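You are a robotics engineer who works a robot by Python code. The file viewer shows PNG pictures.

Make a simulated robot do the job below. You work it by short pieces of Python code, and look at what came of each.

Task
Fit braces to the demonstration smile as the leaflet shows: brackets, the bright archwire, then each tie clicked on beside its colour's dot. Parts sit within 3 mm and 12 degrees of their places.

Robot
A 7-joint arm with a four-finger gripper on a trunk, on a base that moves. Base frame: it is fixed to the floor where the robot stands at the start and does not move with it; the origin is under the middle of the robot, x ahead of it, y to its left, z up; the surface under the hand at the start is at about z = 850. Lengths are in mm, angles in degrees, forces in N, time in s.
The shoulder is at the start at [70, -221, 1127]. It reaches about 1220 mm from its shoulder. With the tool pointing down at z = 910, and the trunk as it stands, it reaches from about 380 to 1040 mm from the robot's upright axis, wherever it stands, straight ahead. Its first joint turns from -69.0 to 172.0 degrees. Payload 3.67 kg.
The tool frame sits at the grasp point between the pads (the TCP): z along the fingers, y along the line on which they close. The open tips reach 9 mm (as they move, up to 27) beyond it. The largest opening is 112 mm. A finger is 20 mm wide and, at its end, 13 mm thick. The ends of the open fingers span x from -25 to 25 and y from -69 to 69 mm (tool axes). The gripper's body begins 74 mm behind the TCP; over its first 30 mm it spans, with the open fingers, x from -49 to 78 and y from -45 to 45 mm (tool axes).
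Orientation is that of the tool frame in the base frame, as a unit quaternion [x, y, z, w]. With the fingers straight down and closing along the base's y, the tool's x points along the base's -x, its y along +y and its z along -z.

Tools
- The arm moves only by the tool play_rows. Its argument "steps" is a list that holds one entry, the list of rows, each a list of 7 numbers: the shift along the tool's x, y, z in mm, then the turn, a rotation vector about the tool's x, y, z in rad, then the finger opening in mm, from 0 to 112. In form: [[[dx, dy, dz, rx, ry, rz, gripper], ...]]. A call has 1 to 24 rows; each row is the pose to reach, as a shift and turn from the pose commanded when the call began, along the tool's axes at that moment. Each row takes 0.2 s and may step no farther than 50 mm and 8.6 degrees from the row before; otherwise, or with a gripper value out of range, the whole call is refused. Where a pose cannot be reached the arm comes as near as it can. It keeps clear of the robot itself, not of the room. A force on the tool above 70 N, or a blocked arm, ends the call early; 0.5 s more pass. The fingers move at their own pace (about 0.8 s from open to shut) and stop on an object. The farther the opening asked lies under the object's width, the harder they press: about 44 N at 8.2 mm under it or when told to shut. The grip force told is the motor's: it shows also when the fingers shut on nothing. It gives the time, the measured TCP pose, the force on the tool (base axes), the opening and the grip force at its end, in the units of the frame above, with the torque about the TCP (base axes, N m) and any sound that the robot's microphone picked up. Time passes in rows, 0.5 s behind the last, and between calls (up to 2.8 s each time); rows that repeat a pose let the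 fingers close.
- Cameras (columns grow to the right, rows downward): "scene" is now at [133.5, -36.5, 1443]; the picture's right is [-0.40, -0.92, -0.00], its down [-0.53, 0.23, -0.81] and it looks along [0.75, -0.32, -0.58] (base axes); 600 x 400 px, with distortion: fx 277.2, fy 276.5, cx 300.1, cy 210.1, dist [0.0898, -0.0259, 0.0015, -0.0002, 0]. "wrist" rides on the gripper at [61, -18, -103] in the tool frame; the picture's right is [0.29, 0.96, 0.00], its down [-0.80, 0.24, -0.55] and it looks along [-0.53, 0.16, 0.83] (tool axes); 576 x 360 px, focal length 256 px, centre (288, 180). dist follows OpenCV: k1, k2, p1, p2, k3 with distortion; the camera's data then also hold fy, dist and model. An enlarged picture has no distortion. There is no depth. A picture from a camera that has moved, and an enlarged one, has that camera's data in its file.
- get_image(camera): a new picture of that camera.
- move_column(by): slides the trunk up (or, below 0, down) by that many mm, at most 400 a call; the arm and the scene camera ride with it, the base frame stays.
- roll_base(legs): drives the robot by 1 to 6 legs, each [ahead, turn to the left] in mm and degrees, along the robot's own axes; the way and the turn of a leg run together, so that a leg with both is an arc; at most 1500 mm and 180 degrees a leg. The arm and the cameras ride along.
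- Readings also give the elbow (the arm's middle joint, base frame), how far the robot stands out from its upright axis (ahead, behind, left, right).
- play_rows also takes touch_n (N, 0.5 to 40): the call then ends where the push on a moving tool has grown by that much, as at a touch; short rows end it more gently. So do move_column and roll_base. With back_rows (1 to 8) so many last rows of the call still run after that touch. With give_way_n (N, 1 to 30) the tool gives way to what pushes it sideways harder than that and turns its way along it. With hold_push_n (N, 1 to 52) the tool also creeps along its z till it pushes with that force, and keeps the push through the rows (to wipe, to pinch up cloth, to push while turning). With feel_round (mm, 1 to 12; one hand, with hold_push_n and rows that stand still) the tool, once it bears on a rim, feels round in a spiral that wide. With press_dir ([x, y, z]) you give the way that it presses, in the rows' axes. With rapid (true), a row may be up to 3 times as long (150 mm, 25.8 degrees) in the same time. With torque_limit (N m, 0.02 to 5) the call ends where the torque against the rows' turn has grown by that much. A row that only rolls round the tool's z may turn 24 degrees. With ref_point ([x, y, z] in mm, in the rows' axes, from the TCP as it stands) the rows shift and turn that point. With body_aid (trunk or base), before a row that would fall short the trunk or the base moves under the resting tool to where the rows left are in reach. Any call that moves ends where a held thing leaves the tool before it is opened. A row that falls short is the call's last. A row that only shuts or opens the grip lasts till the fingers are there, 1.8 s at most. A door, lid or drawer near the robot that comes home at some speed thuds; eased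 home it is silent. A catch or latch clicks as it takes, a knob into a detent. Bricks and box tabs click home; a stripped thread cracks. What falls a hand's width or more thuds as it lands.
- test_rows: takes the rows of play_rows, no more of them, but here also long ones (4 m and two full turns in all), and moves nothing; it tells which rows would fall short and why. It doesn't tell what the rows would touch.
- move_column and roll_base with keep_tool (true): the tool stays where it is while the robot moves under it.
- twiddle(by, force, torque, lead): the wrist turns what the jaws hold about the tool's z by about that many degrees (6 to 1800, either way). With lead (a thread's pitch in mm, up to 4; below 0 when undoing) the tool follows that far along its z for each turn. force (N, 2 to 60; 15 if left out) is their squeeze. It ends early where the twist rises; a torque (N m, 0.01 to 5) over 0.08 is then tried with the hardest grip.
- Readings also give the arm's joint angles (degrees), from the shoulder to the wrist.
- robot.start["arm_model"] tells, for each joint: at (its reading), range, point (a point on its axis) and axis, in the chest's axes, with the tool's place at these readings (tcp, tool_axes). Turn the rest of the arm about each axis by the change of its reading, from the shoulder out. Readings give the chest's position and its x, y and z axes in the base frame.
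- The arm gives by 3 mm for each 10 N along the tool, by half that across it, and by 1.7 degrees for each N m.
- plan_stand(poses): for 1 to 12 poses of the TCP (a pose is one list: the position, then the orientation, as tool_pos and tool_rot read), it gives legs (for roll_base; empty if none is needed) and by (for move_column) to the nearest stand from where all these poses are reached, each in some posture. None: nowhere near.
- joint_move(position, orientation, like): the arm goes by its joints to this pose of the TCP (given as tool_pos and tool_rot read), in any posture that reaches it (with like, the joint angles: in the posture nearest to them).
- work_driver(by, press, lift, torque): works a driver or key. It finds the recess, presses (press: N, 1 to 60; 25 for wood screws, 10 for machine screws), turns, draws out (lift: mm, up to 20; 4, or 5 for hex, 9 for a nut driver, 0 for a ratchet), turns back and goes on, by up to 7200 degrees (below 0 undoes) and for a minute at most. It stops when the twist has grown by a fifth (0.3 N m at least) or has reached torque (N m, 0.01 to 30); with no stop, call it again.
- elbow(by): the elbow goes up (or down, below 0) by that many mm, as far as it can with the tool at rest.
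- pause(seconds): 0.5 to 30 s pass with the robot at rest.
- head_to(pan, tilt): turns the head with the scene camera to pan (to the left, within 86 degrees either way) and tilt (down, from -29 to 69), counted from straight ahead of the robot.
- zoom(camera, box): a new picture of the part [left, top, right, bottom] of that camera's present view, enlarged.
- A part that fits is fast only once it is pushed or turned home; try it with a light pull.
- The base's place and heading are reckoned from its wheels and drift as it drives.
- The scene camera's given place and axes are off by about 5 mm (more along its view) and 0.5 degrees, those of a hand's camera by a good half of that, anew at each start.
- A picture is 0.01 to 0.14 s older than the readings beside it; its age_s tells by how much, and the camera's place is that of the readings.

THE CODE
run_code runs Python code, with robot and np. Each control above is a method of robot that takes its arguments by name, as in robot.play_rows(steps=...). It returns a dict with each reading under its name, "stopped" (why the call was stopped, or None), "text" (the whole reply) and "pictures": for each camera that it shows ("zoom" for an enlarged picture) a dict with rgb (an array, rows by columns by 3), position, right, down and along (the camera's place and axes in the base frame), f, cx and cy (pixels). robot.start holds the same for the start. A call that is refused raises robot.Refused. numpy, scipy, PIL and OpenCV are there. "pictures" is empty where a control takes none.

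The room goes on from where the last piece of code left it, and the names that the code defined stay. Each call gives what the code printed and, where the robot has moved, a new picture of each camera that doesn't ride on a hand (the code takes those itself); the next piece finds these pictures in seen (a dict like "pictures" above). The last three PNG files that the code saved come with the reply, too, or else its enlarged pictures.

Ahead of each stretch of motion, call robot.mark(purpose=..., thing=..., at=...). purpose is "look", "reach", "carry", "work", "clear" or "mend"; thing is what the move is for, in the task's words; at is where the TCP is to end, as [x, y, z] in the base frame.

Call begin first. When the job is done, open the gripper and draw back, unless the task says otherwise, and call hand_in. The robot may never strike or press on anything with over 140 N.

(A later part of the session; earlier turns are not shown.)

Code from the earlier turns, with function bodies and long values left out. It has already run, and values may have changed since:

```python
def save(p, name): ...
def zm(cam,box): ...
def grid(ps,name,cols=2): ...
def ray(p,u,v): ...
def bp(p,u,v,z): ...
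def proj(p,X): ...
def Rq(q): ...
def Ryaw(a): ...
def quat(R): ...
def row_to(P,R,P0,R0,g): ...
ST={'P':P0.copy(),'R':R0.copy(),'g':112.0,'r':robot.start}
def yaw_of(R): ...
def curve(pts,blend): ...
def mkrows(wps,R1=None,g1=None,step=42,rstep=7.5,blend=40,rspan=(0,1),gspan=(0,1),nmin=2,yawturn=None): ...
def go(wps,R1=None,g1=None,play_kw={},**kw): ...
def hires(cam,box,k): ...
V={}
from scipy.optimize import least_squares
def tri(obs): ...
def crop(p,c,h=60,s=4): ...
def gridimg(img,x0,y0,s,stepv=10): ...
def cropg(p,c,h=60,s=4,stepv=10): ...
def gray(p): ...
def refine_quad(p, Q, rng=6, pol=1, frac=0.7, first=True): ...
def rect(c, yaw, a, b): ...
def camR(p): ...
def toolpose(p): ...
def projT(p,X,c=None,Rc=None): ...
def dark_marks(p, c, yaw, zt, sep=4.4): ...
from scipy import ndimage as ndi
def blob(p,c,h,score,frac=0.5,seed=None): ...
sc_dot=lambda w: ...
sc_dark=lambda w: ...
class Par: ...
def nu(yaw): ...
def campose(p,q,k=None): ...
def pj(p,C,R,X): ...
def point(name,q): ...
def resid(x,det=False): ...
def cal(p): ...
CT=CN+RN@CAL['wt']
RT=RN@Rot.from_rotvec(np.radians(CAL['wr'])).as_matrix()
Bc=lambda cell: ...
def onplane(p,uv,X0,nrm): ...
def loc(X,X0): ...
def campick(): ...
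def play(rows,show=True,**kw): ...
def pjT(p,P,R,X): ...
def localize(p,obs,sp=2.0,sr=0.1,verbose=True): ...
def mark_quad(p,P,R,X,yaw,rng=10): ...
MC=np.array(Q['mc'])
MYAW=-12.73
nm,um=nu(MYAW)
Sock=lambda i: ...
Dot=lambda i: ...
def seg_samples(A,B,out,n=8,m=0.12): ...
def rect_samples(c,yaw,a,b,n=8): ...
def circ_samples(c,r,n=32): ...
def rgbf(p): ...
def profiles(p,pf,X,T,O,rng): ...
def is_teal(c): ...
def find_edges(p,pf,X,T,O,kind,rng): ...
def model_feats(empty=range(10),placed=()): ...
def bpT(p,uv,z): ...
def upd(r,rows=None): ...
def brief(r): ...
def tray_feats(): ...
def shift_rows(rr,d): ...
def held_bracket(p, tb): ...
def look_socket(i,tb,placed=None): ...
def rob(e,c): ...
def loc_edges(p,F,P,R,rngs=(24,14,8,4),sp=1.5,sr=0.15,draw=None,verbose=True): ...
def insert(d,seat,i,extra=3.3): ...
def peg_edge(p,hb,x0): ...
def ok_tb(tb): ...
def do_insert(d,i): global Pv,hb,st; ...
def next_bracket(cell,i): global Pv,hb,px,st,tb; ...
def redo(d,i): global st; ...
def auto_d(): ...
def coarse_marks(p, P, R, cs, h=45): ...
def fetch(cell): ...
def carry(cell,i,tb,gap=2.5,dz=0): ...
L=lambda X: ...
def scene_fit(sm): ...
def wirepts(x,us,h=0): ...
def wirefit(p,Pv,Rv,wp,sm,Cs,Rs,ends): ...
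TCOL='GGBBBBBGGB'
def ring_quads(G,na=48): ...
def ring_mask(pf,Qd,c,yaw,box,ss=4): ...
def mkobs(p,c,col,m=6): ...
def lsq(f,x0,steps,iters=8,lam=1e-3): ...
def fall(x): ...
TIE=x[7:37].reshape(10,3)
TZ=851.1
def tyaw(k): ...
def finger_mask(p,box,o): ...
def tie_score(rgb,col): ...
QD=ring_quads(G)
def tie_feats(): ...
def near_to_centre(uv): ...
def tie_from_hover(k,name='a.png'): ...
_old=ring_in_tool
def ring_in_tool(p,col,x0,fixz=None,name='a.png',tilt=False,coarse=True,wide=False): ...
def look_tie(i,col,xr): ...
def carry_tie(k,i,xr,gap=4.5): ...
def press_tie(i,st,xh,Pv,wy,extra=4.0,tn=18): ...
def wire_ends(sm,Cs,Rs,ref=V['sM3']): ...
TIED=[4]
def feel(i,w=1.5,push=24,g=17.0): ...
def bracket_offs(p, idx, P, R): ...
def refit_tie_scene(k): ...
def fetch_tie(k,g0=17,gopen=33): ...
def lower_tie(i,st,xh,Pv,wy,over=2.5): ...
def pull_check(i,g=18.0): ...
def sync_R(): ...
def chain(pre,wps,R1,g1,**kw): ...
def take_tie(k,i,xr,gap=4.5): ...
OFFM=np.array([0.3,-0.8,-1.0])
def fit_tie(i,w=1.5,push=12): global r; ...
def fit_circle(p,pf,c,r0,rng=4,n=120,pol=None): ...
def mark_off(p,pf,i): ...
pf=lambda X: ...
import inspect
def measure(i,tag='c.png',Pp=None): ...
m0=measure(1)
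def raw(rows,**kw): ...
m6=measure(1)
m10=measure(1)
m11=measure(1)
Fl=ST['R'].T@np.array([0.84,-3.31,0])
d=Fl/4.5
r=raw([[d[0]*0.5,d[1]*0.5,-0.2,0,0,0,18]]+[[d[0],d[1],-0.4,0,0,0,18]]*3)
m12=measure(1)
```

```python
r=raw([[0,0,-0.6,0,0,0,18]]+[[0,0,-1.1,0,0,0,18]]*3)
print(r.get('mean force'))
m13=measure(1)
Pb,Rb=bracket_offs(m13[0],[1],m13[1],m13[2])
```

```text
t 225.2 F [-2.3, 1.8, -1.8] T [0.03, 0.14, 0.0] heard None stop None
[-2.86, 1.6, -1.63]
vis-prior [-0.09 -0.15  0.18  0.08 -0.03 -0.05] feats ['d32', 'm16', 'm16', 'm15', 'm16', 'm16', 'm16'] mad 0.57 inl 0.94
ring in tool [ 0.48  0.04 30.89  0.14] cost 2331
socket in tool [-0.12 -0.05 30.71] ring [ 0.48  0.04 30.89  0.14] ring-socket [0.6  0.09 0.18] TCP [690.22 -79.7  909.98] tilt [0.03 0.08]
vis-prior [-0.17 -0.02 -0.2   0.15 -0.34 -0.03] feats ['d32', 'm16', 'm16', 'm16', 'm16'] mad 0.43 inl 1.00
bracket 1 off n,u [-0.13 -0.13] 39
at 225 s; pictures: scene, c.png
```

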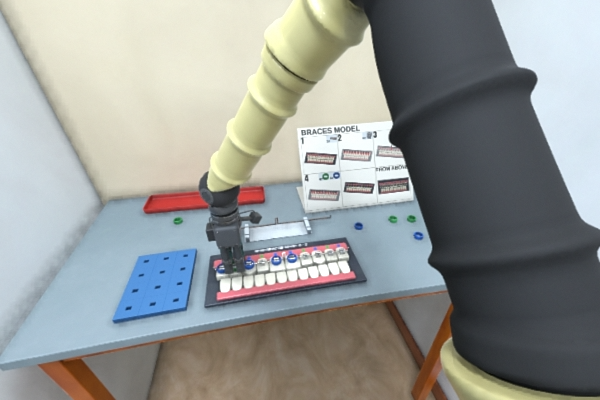

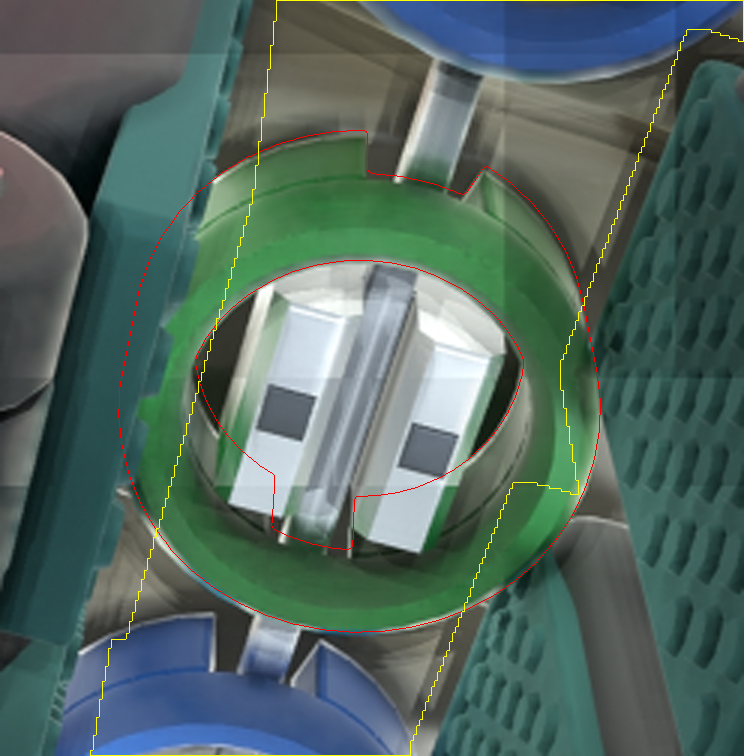

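```python
TIED.append(1)
F=np.array([-2.86,1.6,-1.63])
ST['P']=m13[1]-F/np.array([5,5,2.7])-OFFM; ST['g']=18
print(ST['P'],yaw_of(ST['R']),TIE[1],tyaw(1))
refit_tie_scene(1)
def fetch_tie(k,g0=18,gopen=33,F=None):
    T=np.array([*TIE[k,:2],903.0]); P=ST['P']
    F=np.array(ST['r']['contact_force'],float) if F is None else F
    Ft=ST['R'].T@F
    up=(F[2]-1.0)/2.7 if (F[2]>3 or F[2]<-0.8) else 0.0
    dx,dy=(Ft[:2]/6 if np.linalg.norm(Ft[:2])>2 else (0,0))
    robot.mark(purpose='reach',thing=('green' if TCOL[k]=='G' else 'blue')+' tie',at=[T[0],T[1],881.5])
    pre=([[dx,dy,-up,0,0,0,g0]]*(2 if up<0 else 1) if abs(up)>0.3 else [])+[[dx,dy,-up,0,0,0,gopen],[dx,dy,-up-5,0,0,0,gopen],[dx,dy,-up-15,0,0,0,gopen]]
    rows=chain(pre,[[P[0],P[1],962],[T[0],T[1],940],T],Ryaw(tyaw(k)),40,step=44,blend=[18,18],rspan=(0.12,0.9),gspan=(0.1,0.6))
    print('rows',len(rows))
    r=play(rows)
    p=hires('wrist',[175,40,405,260],6); V['last']=p
    z0=0.5*(ST['P'][2]+ST['Pm'][2])-0.4-TZ; U=pj(p,CT,RT,[[0,0,z0-6]])[0]
    sc=tie_score(p['rgb'],TCOL[k])>0.5; lab,n=ndi.label(ndi.binary_closing(sc,iterations=3)); best=None
    for j in range(1,n+1):
        M=lab==j
        if M.sum()<8000: continue
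        yy,xx=np.nonzero(M); c=np.array([(xx.min()+xx.max())/2,(yy.min()+yy.max())/2]); d=np.linalg.norm(c-U)
        if best is None or d<best[0]: best=(d,c)
    t=bpT(p,best[1],z0-5.5)
    x,e,im=_old(p,TCOL[k],[t[0],t[1],z0,0],3.0,'a.png',False,True)
    return x,e,r
xr,e,r=fetch_tie(1,18,F=F)
print(xr,e,r.get('heard'))
sm=hires('scene',[200,225,370,290],6); save(sm,'b.png') if False else None
from PIL import Image
Image.fromarray(sm['rgb']).save('b.png')
```

```text
[690.49 -79.22 911.59] 257.25999999999993 [1012.81   50.57  133.75] 313.7452567486665
scene check tie 1 [-0.41 -0.09  0.43] cost 43
rows 19
t 229.7 cmd [1012.81   50.57  903.  ] cam-cmd [-0.22 -0.31 -2.32] read-cmd [ 0.79 -1.17 -3.9 ] yaw 313.75/313.46 
   F [0.6, -1.1, 0.7] T [0.01, 0.0, 0.02] open 39.3 gf 0.1 stop None []
ring in tool [-0.5  -1.61 51.03 -0.16] cost 253
[-0.5  -1.61 51.03 -0.16] 253.14181663987074 None
at 230 s; pictures: scene, a.png, b.png
```

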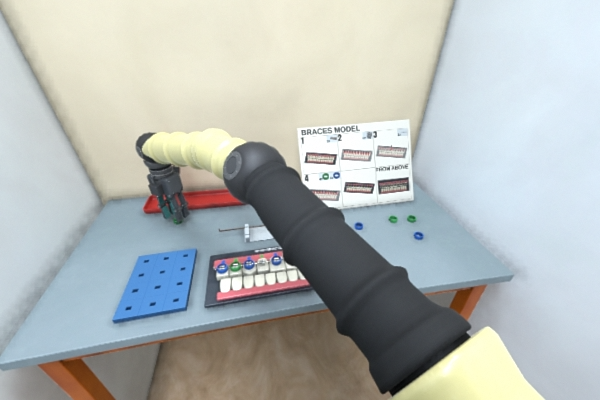

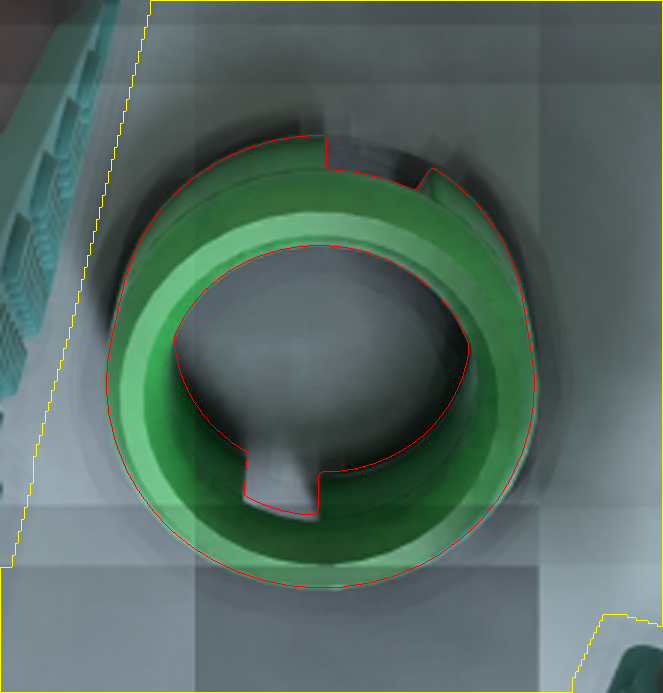

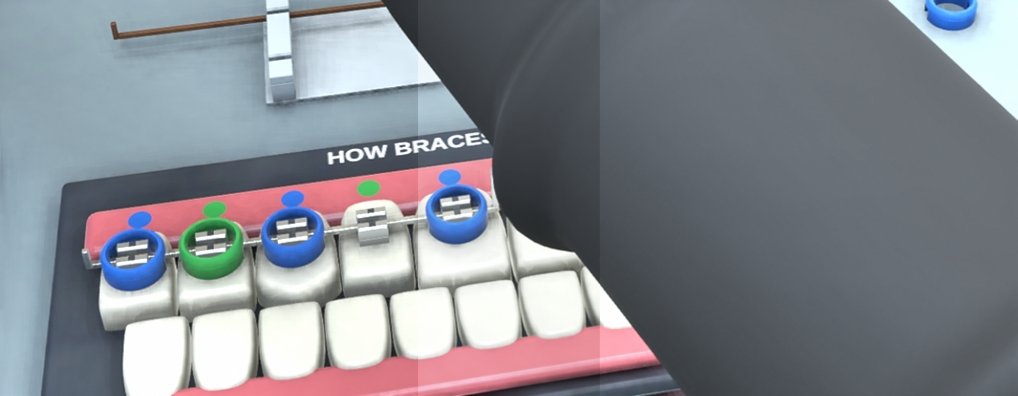

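```python
st,xh,Pv,wy=take_tie(1,3,xr)
print(st,xh,Pv,wy,ST['r'].get('heard'))
```

```text
t 234.8 cmd [ 674.03 -149.47  924.97] cam-cmd [ 0.32 -1.13 -0.16] read-cmd [ 0.97 -0.63 -1.37] yaw 257.26/257.33 
   F [-0.2, 0.6, -0.3] T [-0.03, -0.03, -0.03] open 26.0 gf 34.1 stop None []
ring in tool [-0.03 -0.01 31.13 -2.52] cost 1057
vis-prior [ 0.67 -0.26  0.38 -0.11 -0.    0.16] feats ['d7', 'd32', 'm16', 'm15', 'm16', 'm16', 'm16', 'm16', 'm12', 'm12', 'm16', 'm15'] mad 0.37 inl 0.98
socket [-0.64  0.84 45.3 ] diff [-0.61  0.85] to seat 14.18 wire dir in tool 0.16 notch -2.52 vis-cmd [ 0.98 -1.52 -0.4 ]
[-0.64  0.84 45.3 ] [-0.03 -0.01 31.13 -2.52] [ 675.01 -150.99  924.57] 0.15721078538609845 None
at 235 s; pictures: scene, b.png
```

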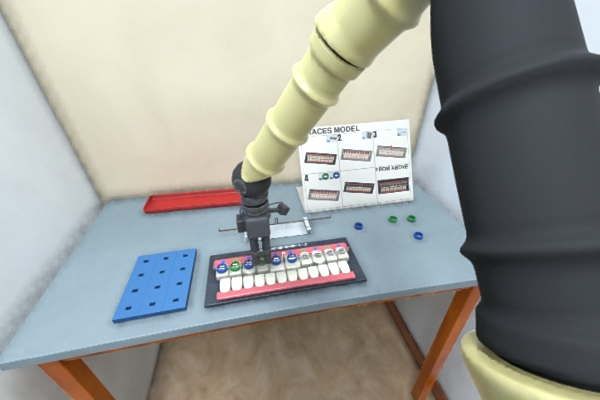

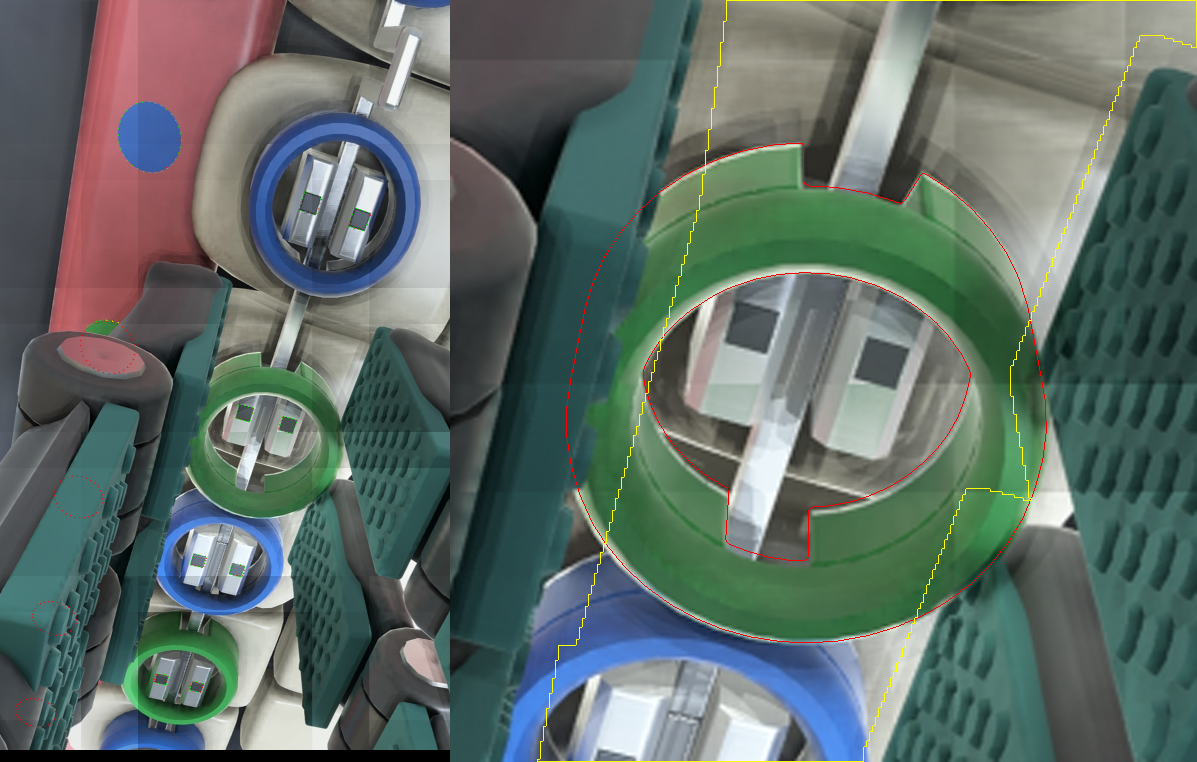

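```python
ok=fit_tie(3,1.5,10); print(ok, ST['r'].get('heard'))
m=measure(3,'d.png')
Pb,Rb=bracket_offs(m[0],[3],m[1],m[2])
```

```text
d [-0.34  0.6 ] turn 2.7
t 236.0 cmd [ 673.52 -149.    907.7 ] cam-cmd [0.57 0.37 3.12] read-cmd [-0.62 -0.8   2.6 ] yaw 254.58/254.53 
   F [0.3, -0.2, 5.7] T [0.06, 0.0, -0.01] open 26.0 gf 34.2 stop None []
vis-prior [-0.11  0.31 -0.48  0.02 -0.03  0.14] feats ['d32', 'm16', 'm16', 'm16', 'm16', 'm16', 'm16', 'm12', 'm12'] mad 0.40 inl 1.00
socket [ 0.29 -0.17 30.05]
t 238.4 F [-1.3, -4.1, 1.1] T [-0.02, -0.04, 0.03] heard pop, snap went [0.0, 0.1, 0.2] stopped in row 3: it sank and bears again, or is held from two sides; the commanded pose is now the measured one
vis-prior [-0.19  0.59 -1.01 -0.12 -0.02  0.11] feats ['d32', 'm16', 'm16', 'm16', 'm16', 'm16', 'm16', 'm12', 'm12'] mad 0.44 inl 1.00
socket [ 0.25 -0.16 30.14] [ 674.23 -149.93  909.41] [ 0.02 -0.12]
ring in tool [ 0.44 -0.06 30.39 -3.03] cost 2278
vis-prior [ 0.01  0.01  0.06 -0.   -0.11  0.13] feats ['d32', 'm12', 'm12', 'm16', 'm16', 'm16', 'm16'] mad 0.39 inl 1.00
bracket 3 off n,u [-0.03  0.03] 40
t 239.9 cmd [ 673.94 -149.12  910.8 ] cam-cmd [ 0.5   0.87 -0.8 ] read-cmd [-0.94 -0.98 -0.2 ] yaw 254.58/254.70 
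   F [0.3, -0.5, 0.4] T [0.02, -0.17, 0.06] open 26.0 gf 34.0 stop stopped in row 5: the force on the tool changed by as much as was aske []
vis-prior [ 0.14 -0.39  0.27  0.19 -0.18  0.21] feats ['d32', 'm16', 'm16', 'm16', 'm16', 'm16', 'm16', 'm12', 'm12'] mad 0.40 inl 1.00
after pull [ 0.14 -0.39  0.27] [-0.01  0.07 30.41] stopped in row 5: the force on the tool changed by as much as was asked; the commanded pose now lies on the row's line, as far along as the tool got
True None
vis-prior [ 0.04 -0.04 -0.12  0.19 -0.17  0.21] feats ['d32', 'm16', 'm16', 'm16', 'm16', 'm16', 'm16', 'm12', 'm12'] mad 0.39 inl 1.00
ring in tool [ 0.45 -0.08 30.59 -2.72] cost 2280
socket in tool [-0.01  0.07 30.41] ring [ 0.45 -0.08 30.59 -2.72] ring-socket [ 0.46 -0.14  0.18] TCP [ 674.37 -150.31  909.68] tilt [0.04 0.02]
vis-prior [-0.08  0.01 -0.06  0.02 -0.18 -0.01] feats ['d32', 'm12', 'm12', 'm16', 'm16', 'm16', 'm16'] mad 0.37 inl 1.00
bracket 3 off n,u [-0.03  0.03] 40
at 240 s; pictures: scene, c.png, d.png
```

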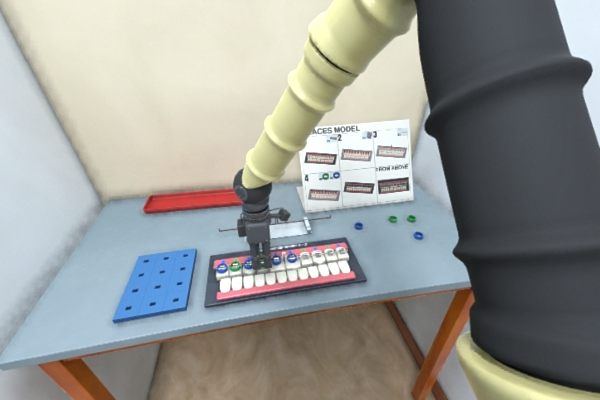

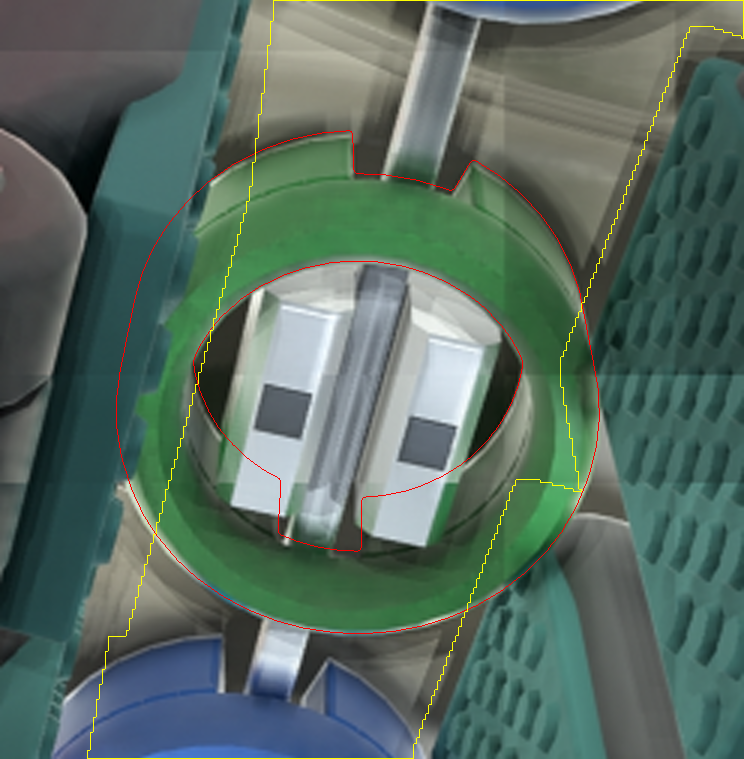

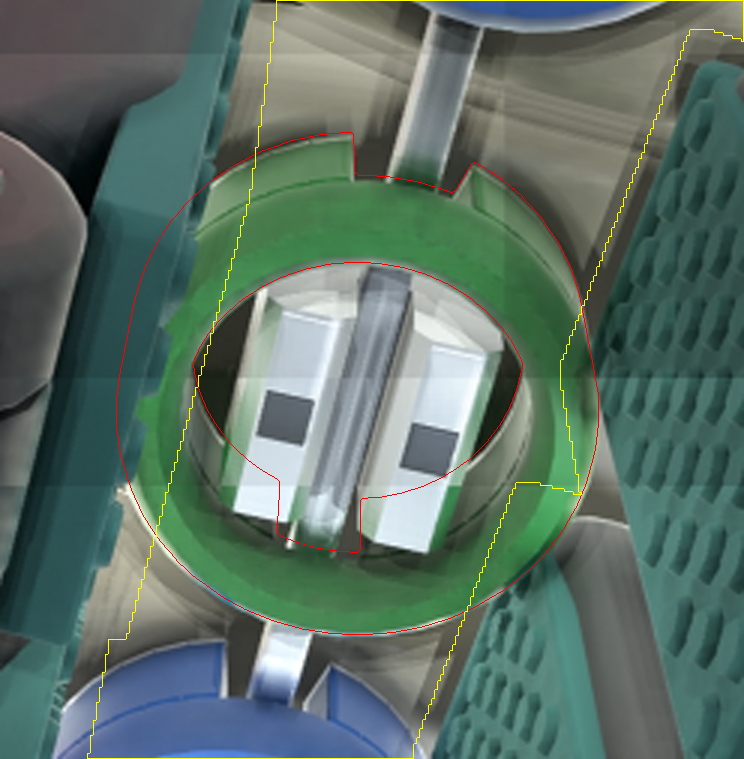

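```python
print(TIED,TIE[6],tyaw(6))
try: refit_tie_scene(6)
except Exception as ex: print(ex)
xr,e,r=fetch_tie(6,18)
print(xr,e,r.get('heard'))
sm=hires('scene',[200,225,370,290],6); Image.fromarray(sm['rgb']).save('b.png')
```

```text
[4, 5, 2, 0, 1, 3] [ 730.84 -504.19   67.81] 247.81086475515463
scene check tie 6 [ 0.13  0.08 -2.04] cost 48
rows 17
t 244.1 cmd [ 730.84 -504.19  903.  ] cam-cmd [ 0.6   0.26 -1.27] read-cmd [-0.44  0.39 -3.  ] yaw 247.81/248.11 
   F [-0.1, -0.9, 0.1] T [0.0, 0.02, -0.02] open 40.0 gf 0.0 stop None []
ring in tool [ 0.18 -0.5  50.71  0.59] cost 765
[ 0.18 -0.5  50.71  0.59] 765.3842725954987 None
at 244 s; pictures: scene, a.png, b.png
```

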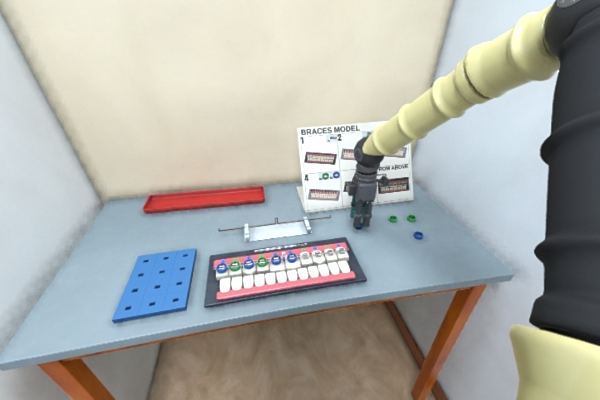

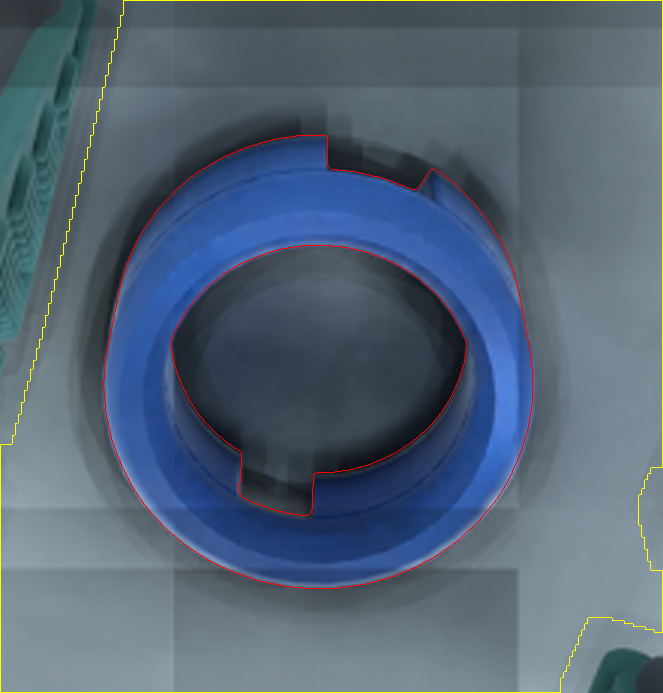

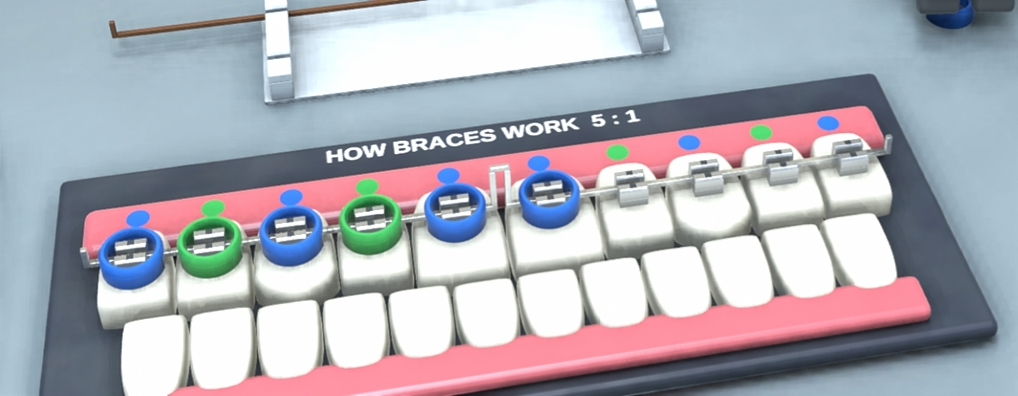

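```python
st,xh,Pv,wy=take_tie(6,7,xr)
print(st,xh,Pv,wy,ST['r'].get('heard'))
```

```text
t 248.2 cmd [ 639.22 -303.59  924.97] cam-cmd [ 1.36  2.26 -0.37] read-cmd [-0.82  2.09 -1.87] yaw 257.26/257.37 
   F [-0.1, -0.2, -0.1] T [0.02, -0.02, -0.01] open 26.0 gf 33.9 stop None []
ring in tool [ 0.07 -0.05 31.15  0.27] cost 1231
vis-prior [-0.04  0.46  0.01  0.16 -0.06  0.17] feats ['d12', 'd32', 'm15', 'm15', 'm12', 'm16', 'm16', 'm16', 'm16', 'm16', 'm16', 'm8'] mad 0.44 inl 0.96
socket [ 1.89  0.12 44.82] diff [1.82 0.18] to seat 13.67 wire dir in tool 0.17 notch 0.27 vis-cmd [ 0.79  0.89 -0.88]
[ 1.89  0.12 44.82] [ 0.07 -0.05 31.15  0.27] [ 640.   -302.69  924.09] 0.1713115730209438 None
at 248 s; pictures: scene, b.png
```

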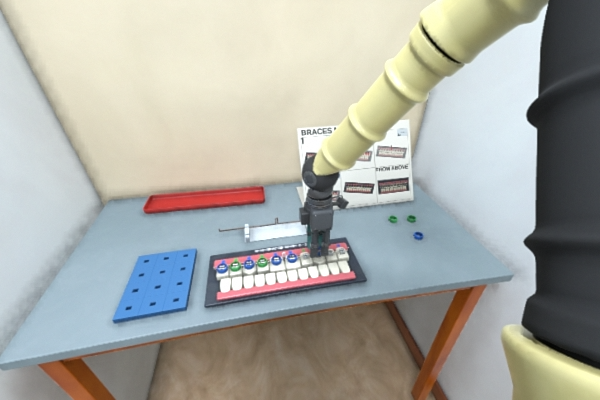

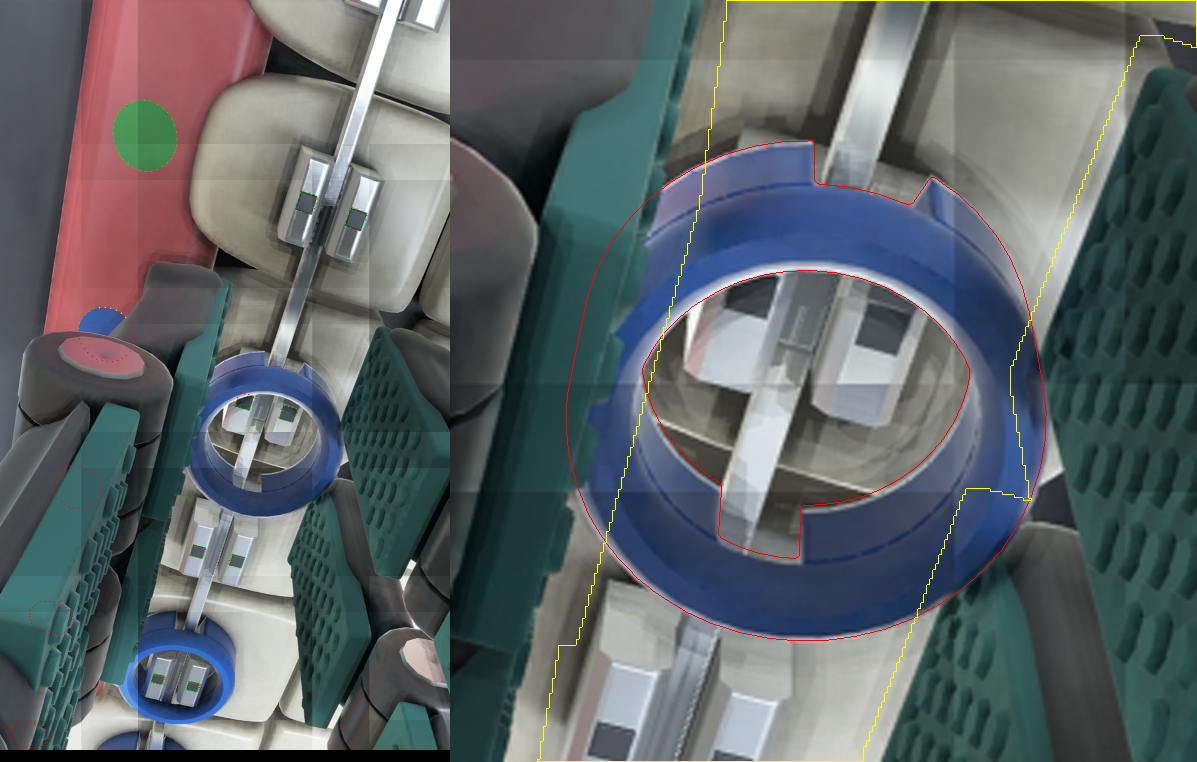

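```python
ok=fit_tie(7,1.5,10); print(ok, ST['r'].get('heard'))
m=measure(7,'d.png')
Pb,Rb=bracket_offs(m[0],[7],m[1],m[2])
```

```text
d [1.61 0.08] turn 0.0
t 249.5 cmd [ 638.78 -305.14  908.21] cam-cmd [0.11 1.06 1.79] read-cmd [0.82 1.14 2.19] yaw 257.26/257.45 
   F [-1.0, 2.6, 7.4] T [0.06, 0.05, -0.02] open 26.0 gf 34.0 stop None ['heard: snap']
vis-prior [-0.01 -0.16 -0.09  0.21 -0.05  0.25] feats ['d32', 'm16', 'm16', 'm16', 'm16', 'm16', 'm16', 'm16', 'm16'] mad 0.41 inl 1.00
socket [-0.04  0.03 30.44]
t 251.1 cmd [ 638.78 -305.14  913.21] cam-cmd [-0.35  1.66 -2.47] read-cmd [ 0.82  1.14 -2.81] yaw 257.26/257.44 
   F [0.8, 5.0, -4.1] T [0.11, 0.11, -0.02] open 26.0 gf 33.8 stop None []
vis-prior [0.43 1.31 2.54 0.36 0.03 0.21] feats ['d32', 'm16', 'm16', 'm16', 'm16', 'm16', 'm16', 'm16', 'm16'] mad 0.43 inl 1.00
after pull [0.43 1.31 2.54] [-0.06 -0.   30.48] None
False None
vis-prior [ 0.   -0.25 -0.04  0.35  0.04  0.21] feats ['d32', 'm16', 'm16', 'm16', 'm16', 'm16', 'm16', 'm16', 'm16'] mad 0.42 inl 1.00
ring in tool [ 0.28  0.09 30.75 -0.83] cost 2569
socket in tool [-0.06 -0.   30.49] ring [ 0.28  0.09 30.75 -0.83] ring-socket [0.34 0.1  0.27] TCP [ 639.52 -304.64  909.76] tilt [-0.04  0.35]
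vis-prior [-0.01 -0.01 -0.1   0.09 -0.02  0.  ] feats ['d32', 'm16', 'm16', 'm16', 'm16', 'm16', 'm16'] mad 0.40 inl 1.00
bracket 7 off n,u [-0.01 -0.04] 40
at 251 s; pictures: scene, d.png
```

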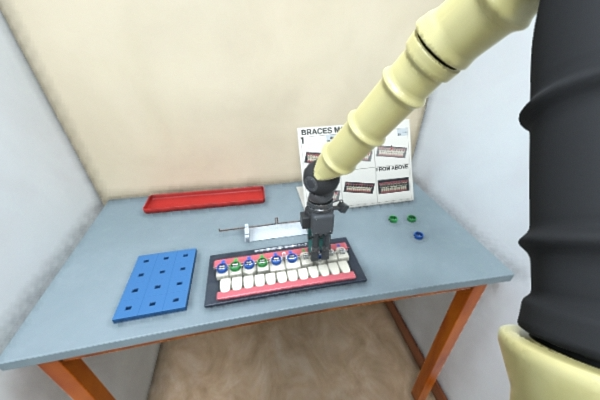

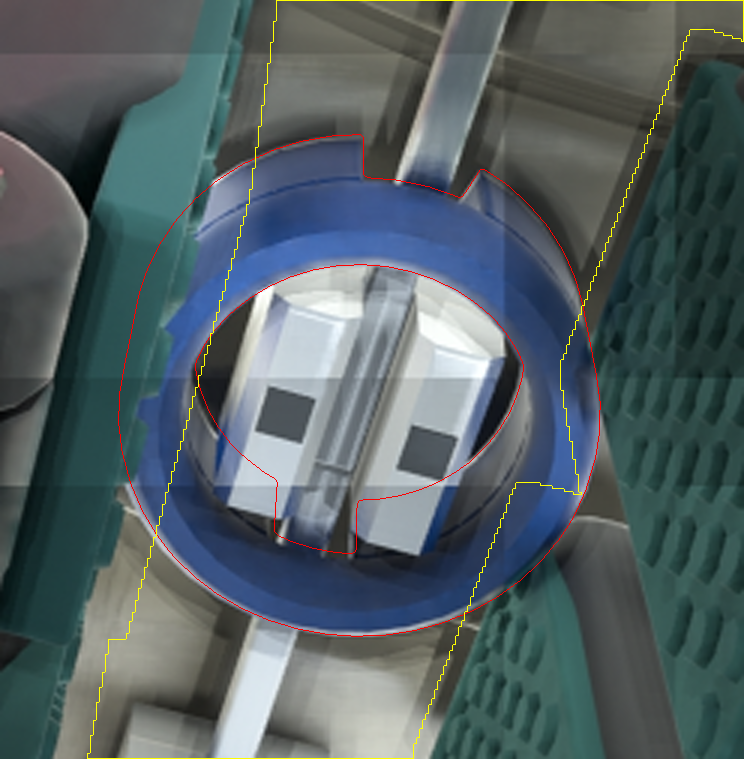

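```python
TIED.append(7); PICS={'t7':m}
F=np.array([0.8,5.0,-4.1])
print(TIE[7],tyaw(7))
try: refit_tie_scene(7)
except Exception as ex: print(ex)
xr,e,r=fetch_tie(7,18,F=F)
print(xr,e,r.get('heard'))
sm=hires('scene',[200,225,370,290],6); Image.fromarray(sm['rgb']).save('b.png')
```

```text
[ 716.12 -633.37   84.87] 264.8677373190202
scene check tie 7 [ 0.06  0.02 -0.69] cost 46
rows 18
t 256.0 cmd [ 716.12 -633.37  903.  ] cam-cmd [-0.61 -0.51 -2.22] read-cmd [-0.92 -0.13 -2.9 ] yaw 264.87/264.92 
   F [0.1, 0.3, -0.2] T [-0.02, 0.01, -0.01] open 39.9 gf 0.0 stop None []
ring in tool [-0.31 -1.37 51.12  0.44] cost 399
[-0.31 -1.37 51.12  0.44] 399.32834834317987 None
at 256 s; pictures: scene, a.png, b.png
```

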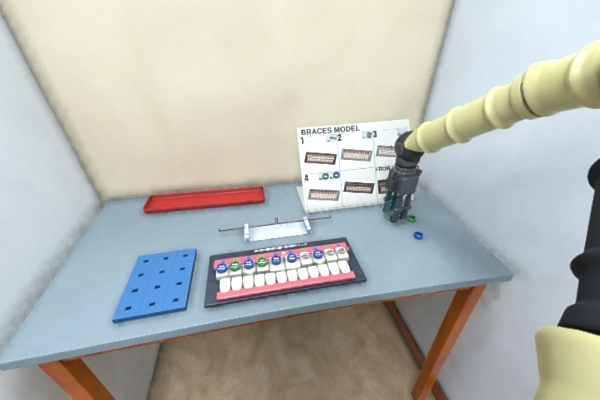

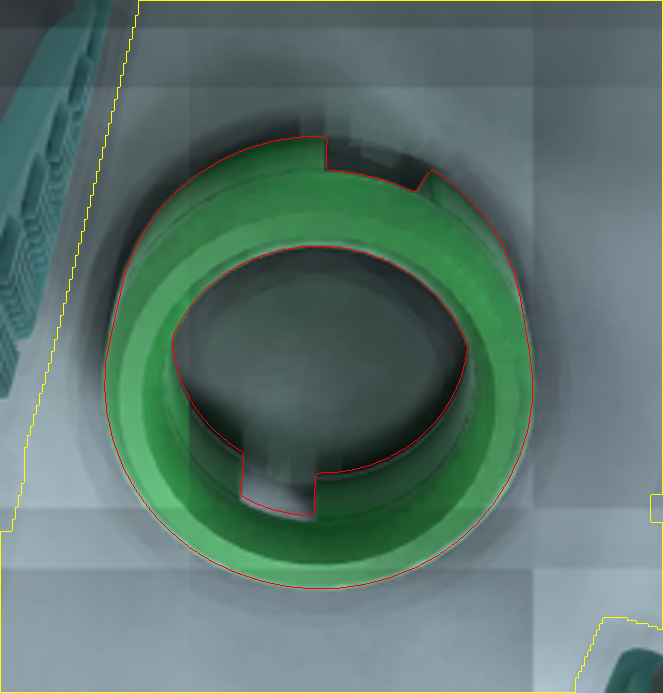

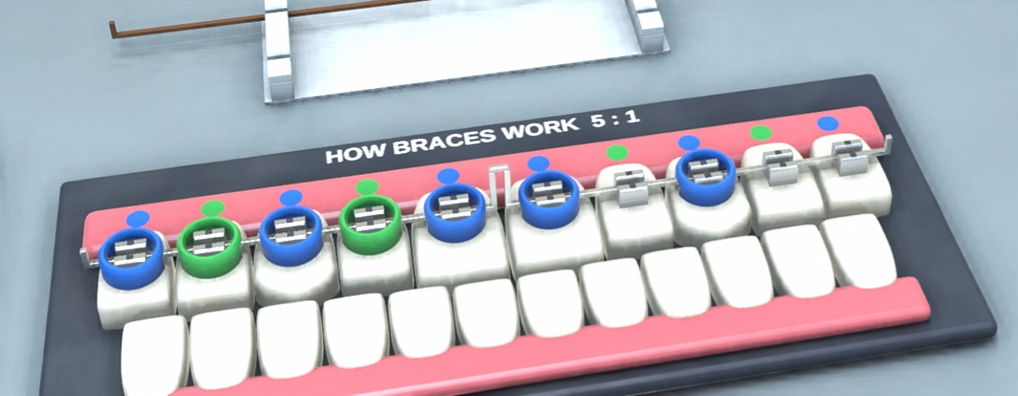

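```python
st,xh,Pv,wy=take_tie(7,6,xr)
print(st,xh,Pv,wy,ST['r'].get('heard'))
PICS['h6']=(V['last'],Pv.copy(),ST['R'].copy())
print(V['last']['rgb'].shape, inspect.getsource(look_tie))
```

```text
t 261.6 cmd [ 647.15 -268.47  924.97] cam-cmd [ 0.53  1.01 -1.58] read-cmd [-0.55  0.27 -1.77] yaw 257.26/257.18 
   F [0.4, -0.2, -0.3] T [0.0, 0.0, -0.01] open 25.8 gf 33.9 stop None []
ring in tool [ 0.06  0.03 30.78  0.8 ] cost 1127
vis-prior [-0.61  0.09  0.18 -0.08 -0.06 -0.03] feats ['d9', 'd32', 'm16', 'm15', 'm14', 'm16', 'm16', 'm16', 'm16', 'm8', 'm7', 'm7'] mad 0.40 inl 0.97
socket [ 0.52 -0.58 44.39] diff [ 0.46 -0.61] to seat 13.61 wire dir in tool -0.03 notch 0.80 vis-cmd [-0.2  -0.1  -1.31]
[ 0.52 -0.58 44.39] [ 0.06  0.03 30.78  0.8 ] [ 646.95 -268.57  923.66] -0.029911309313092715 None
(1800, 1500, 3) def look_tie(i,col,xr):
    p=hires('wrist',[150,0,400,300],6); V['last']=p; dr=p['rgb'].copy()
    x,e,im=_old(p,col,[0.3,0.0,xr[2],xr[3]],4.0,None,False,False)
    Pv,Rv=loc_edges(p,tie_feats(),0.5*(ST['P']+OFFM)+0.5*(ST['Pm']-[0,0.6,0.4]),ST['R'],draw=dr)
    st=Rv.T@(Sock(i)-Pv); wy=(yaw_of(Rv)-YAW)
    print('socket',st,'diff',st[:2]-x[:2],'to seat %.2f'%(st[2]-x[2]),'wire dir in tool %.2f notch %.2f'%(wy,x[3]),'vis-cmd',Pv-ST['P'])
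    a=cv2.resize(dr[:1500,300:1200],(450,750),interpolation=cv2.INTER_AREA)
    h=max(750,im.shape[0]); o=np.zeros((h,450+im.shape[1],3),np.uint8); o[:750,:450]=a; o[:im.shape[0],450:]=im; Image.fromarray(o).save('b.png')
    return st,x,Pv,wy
at 262 s; pictures: scene, b.png
```

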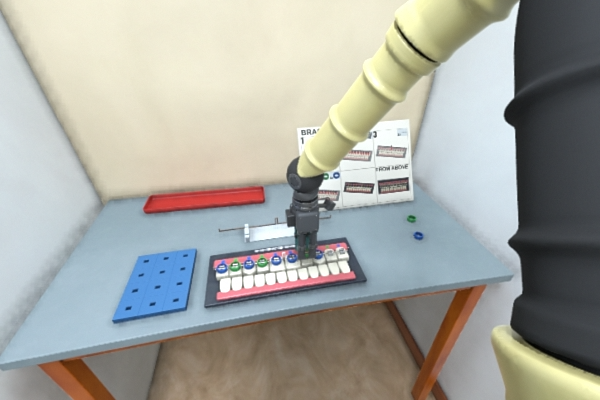

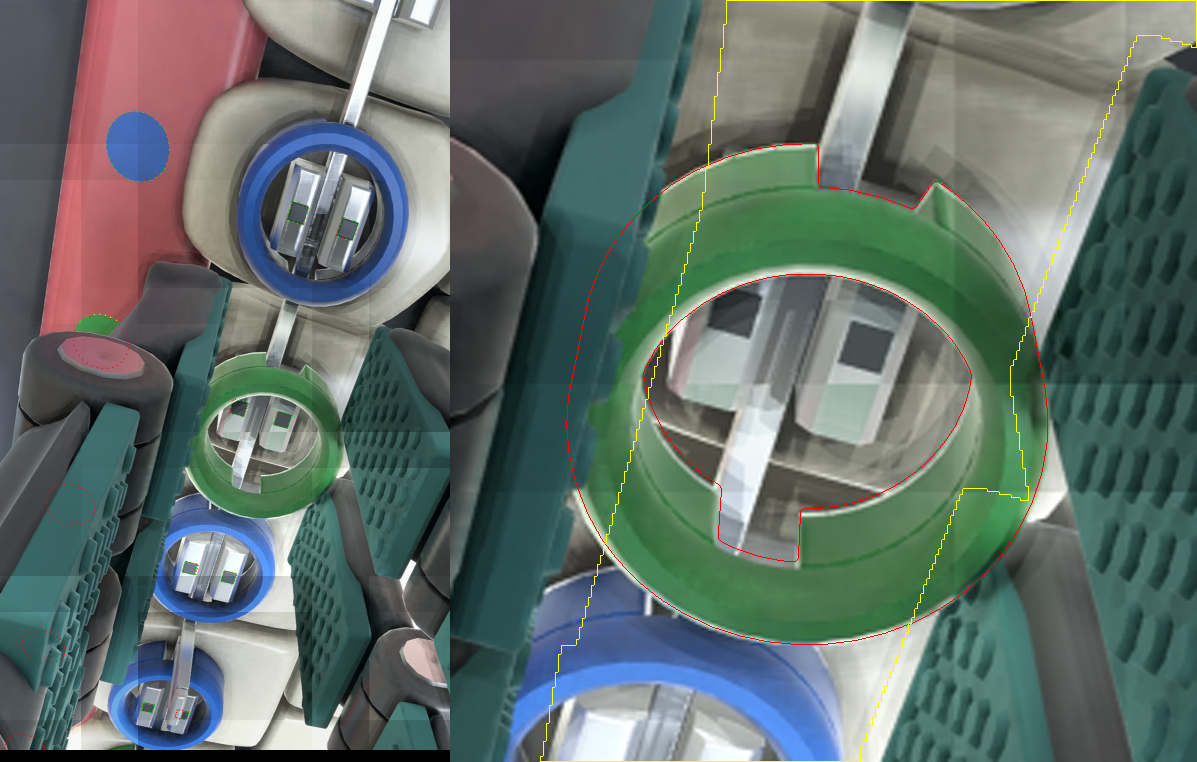

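```python
Pb,Rb=bracket_offs(PICS['h6'][0],[7],Pv,ST['R']); Pb,Rb=bracket_offs(PICS['h6'][0],[5],Pv,ST['R']); Pb,Rb=bracket_offs(PICS['h6'][0],[4],Pv,ST['R'])
r=lower_tie(6,st,xh,Pv,wy,over=3.3)
m=measure(6,'d.png'); PICS['t6a']=m
Pb,Rb=bracket_offs(m[0],[6],m[1],m[2])
```

```text
vis-prior [-0.04  0.05 -0.06 -0.1  -0.13 -0.04] feats ['d10', 'd32', 'm7', 'm7', 'm16', 'm8', 'm16', 'm16', 'm14', 'm16'] mad 0.42 inl 1.00
bracket 7 off n,u [0.01 0.06] 37
vis-prior [-0.08  0.02 -0.09 -0.08 -0.19 -0.05] feats ['d9', 'd32', 'm7', 'm7', 'm16', 'm8', 'm14', 'm16', 'm16', 'm15'] mad 0.40 inl 0.96
bracket 5 off n,u [ 0.07 -0.06] 40
vis-prior [-0.05  0.01 -0.   -0.1  -0.12 -0.02] feats ['d9', 'd32', 'm7', 'm7', 'm16', 'm16', 'm14', 'm16', 'm16', 'm15'] mad 0.42 inl 0.97
bracket 4 off n,u [-0.08 -0.01] 31
d [ 0.49 -0.56] turn 0.0
t 262.9 cmd [ 647.59 -269.08  907.76] cam-cmd [0.1  1.35 2.85] read-cmd [-0.99  0.68  1.64] yaw 257.26/257.20 
   F [-3.7, -2.6, 8.6] T [0.05, 0.12, -0.04] open 25.8 gf 34.0 stop None ['heard: snap']
vis-prior [-0.   -0.04 -0.51  0.02 -0.03 -0.01] feats ['d32', 'm16', 'm16', 'm16', 'm16', 'm16', 'm16', 'm16', 'm9', 'm4'] mad 0.42 inl 0.97
ring in tool [ 0.39  0.   30.22  0.72] cost 2232
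socket in tool [-0.03  0.02 30.01] ring [ 0.39  0.   30.22  0.72] ring-socket [ 0.42 -0.02  0.21] TCP [ 647.44 -269.32  909.29] tilt [0.03 0.02]
vis-prior [-0.03  0.01 -0.01 -0.   -0.05 -0.  ] feats ['d32', 'm4', 'm16', 'm9', 'm16', 'm16', 'm16', 'm16'] mad 0.41 inl 0.96
bracket 6 off n,u [-0.02  0.01] 40
at 263 s; pictures: scene, d.png
```

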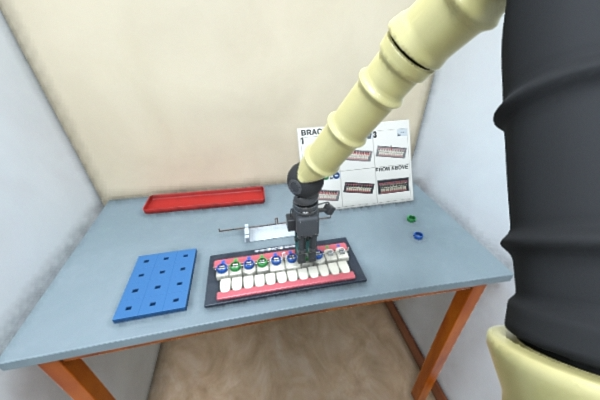

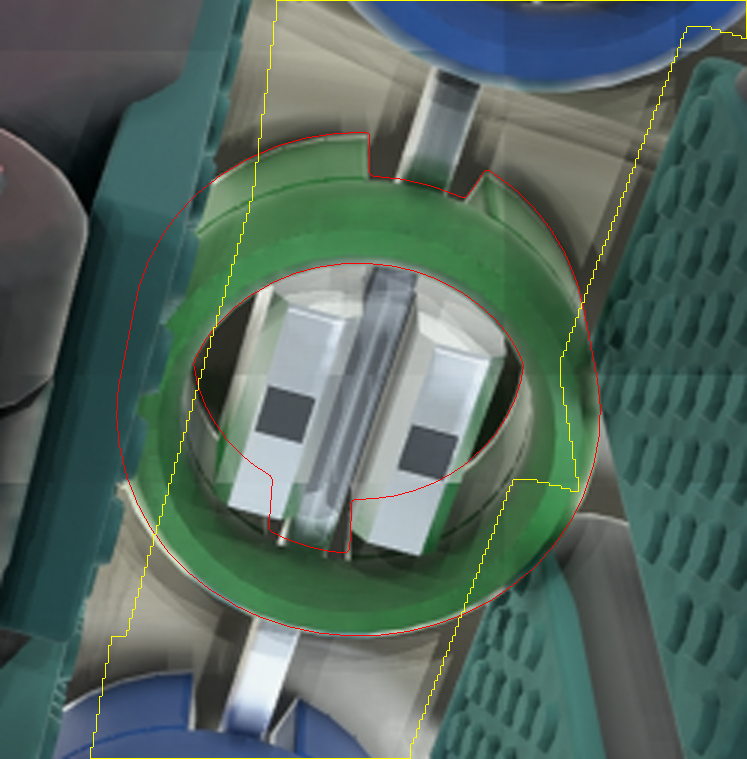

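```python
print(QD,[round(float((Sock(i)-MC)@um),2) for i in range(10)],[round(float((Sock(i)-MC)@nm),2) for i in range(10)])
a=PICS['t6a'][0]['rgb']; b=m13[0]['rgb']
Image.fromarray(np.hstack([a[150:700,650:1250],b[150:700,650:1250]])).save('d.png')
```

```text
[[[ 10.3    0.     7.  ]
  [ 10.21   1.34   7.  ]
  [ 13.98   1.84   7.  ]
  [ 14.1    0.     7.  ]]

 [[ 14.1    0.     7.  ]
  [ 13.98   1.84   7.  ]
  [ 13.98   1.84  10.  ]
  [ 14.1    0.    10.  ]]

 [[ 14.1    0.    10.  ]
  [ 13.98   1.84  10.  ]
  [ 13.79   1.82  10.87]
  [ 13.91   0.    10.87]]

 ...

 [[  9.52  -3.94   7.  ]
  [  9.95  -2.67   7.  ]
  [  9.95  -2.67   0.  ]
  [  9.52  -3.94   0.  ]]

 [[ -9.95  -2.67   0.  ]
  [-13.62  -3.65   0.  ]
  [-13.62  -3.65   7.  ]
  [ -9.95  -2.67   7.  ]]

 [[  9.95  -2.67   0.  ]
  [ 13.62  -3.65   0.  ]
  [ 13.62  -3.65   7.  ]
  [  9.95  -2.67   7.  ]]] [168.0, 133.5, 97.0, 61.0, 22.0, -22.0, -61.0, -97.0, -133.5, -168.0] [-0.0, -0.0, 0.0, -0.0, -0.0, 0.0, 0.0, -0.0, 0.0, 0.0]
at 263 s; pictures: d.png
```

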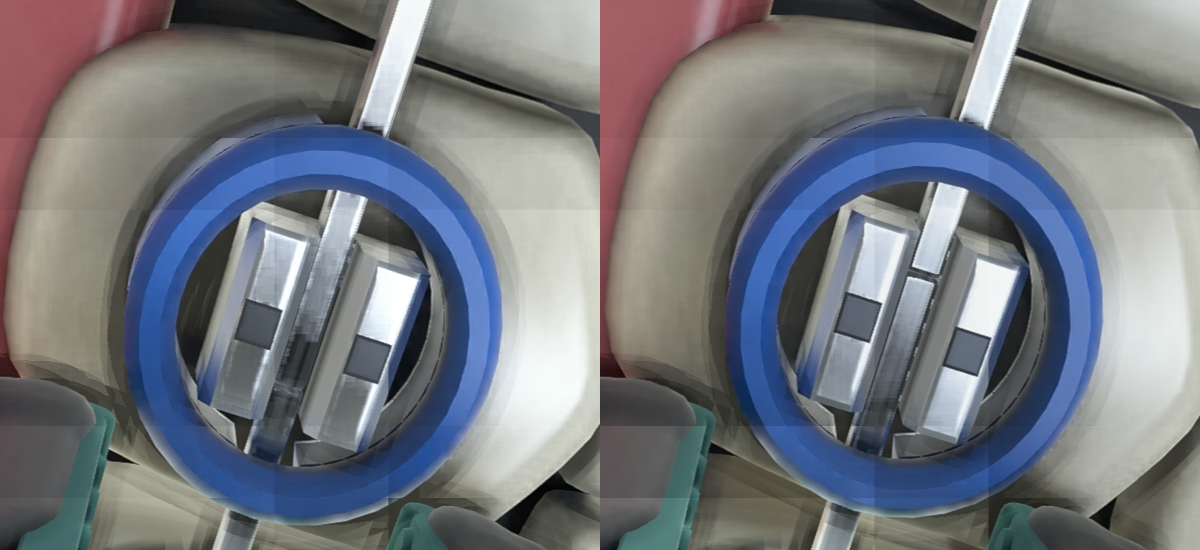

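```python
def marks_off(p,pf,i):
    x=np.zeros(2)
    for rg in (6,3):
        F=[('mark',rect_samples(Sock(i)+x[0]*nm+x[1]*um+s*4.33*nm+[0,0,10],MYAW,3,2.95,8)) for s in (1,-1)]; E=[]
        for k,(X,T,O) in F: E+=find_edges(p,pf,X,T,O,k,rg)
        X,N,U=[np.array(a) for a in zip(*E)]
        s=least_squares(lambda y:((pf(X+y[0]*nm+y[1]*um)-U)*N).sum(1),[0,0],loss='cauchy'); x=x+s.x
    return x,len(E)
def ringfit(m,i,zt=12.0):
    p,Pv_,Rv_=m[:3]; pf=lambda X:pjT(p,Pv_,Rv_,X)
    b,nb=marks_off(p,pf,i); out=[]
    for r0 in (11.3,13.0):
        try:
            x,n,md,U=fit_circle(p,pf,Sock(i)+[0,0,zt],r0,rng=6); out.append((np.round(x,3),n,round(md,2),np.round(x[:2]-b,3)))
        except Exception as ex: out.append(str(ex))
    print('tooth',i,'bracket',np.round(b,3),nb,*out)
np.set_printoptions(precision=3,suppress=True)
ringfit(PICS['t6a'],7)
for m_ in (m0,m6,m11,m13): ringfit(m_,2)
ringfit(PICS['t6a'],5)
for m_ in (m0,m6,m11,m13): ringfit(m_,0)
```

```text
tooth 7 bracket [0.017 0.011] 64 (array([ 0.159, -0.188, 11.45 ]), 116, np.float64(0.16), array([ 0.141, -0.199])) (array([ 0.154, -0.181, 12.952]), 102, np.float64(0.15), array([ 0.137, -0.192]))
tooth 2 bracket [0.07  0.048] 64 (array([ 0.111, -0.218, 11.462]), 114, np.float64(0.14), array([ 0.042, -0.265])) (array([ 0.111, -0.218, 12.961]), 111, np.float64(0.2), array([ 0.041, -0.266]))
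tooth 2 bracket [0.08  0.048] 64 (array([ 0.112, -0.219, 11.468]), 117, np.float64(0.16), array([ 0.032, -0.267])) (array([ 0.113, -0.219, 12.967]), 111, np.float64(0.17), array([ 0.033, -0.267]))
tooth 2 bracket [0.061 0.052] 64 (array([ 0.1  , -0.216, 11.459]), 115, np.float64(0.15), array([ 0.039, -0.268])) (array([ 0.099, -0.219, 12.956]), 109, np.float64(0.17), array([ 0.038, -0.271]))
tooth 2 bracket [0.042 0.055] 64 (array([ 0.081, -0.213, 11.459]), 114, np.float64(0.16), array([ 0.04 , -0.268])) (array([ 0.084, -0.218, 12.956]), 106, np.float64(0.21), array([ 0.043, -0.273]))
tooth 5 bracket [ 0.044 -0.025] 64 (array([ 0.1  , -0.72 , 11.463]), 85, np.float64(0.19), array([ 0.055, -0.695])) (array([ 0.064, -0.842, 12.902]), 63, np.float64(0.16), array([ 0.02 , -0.818]))
tooth 0 bracket [0.008 0.024] 64 (array([ 0.018, -0.789, 11.458]), 92, np.float64(0.14), array([ 0.01 , -0.813])) (array([-0.   , -0.784, 12.967]), 73, np.float64(0.15), array([-0.009, -0.809]))
tooth 0 bracket [0.001 0.026] 64 (array([ 0.007, -0.793, 11.462]), 78, np.float64(0.13), array([ 0.007, -0.819])) (array([-0.019, -0.778, 12.969]), 68, np.float64(0.14), array([-0.02 , -0.805]))
tooth 0 bracket [0.009 0.044] 64 (array([ 0.024, -0.783, 11.469]), 87, np.float64(0.19), array([ 0.015, -0.826])) (array([-0.012, -0.766, 12.972]), 80, np.float64(0.19), array([-0.022, -0.81 ]))
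tooth 0 bracket [0.01  0.031] 64 (array([ 0.036, -0.81 , 11.471]), 83, np.float64(0.18), array([ 0.026, -0.841])) (array([-0.017, -0.78 , 12.972]), 81, np.float64(0.23), array([-0.027, -0.811]))
at 263 s; pictures: none, as the robot has not moved
```

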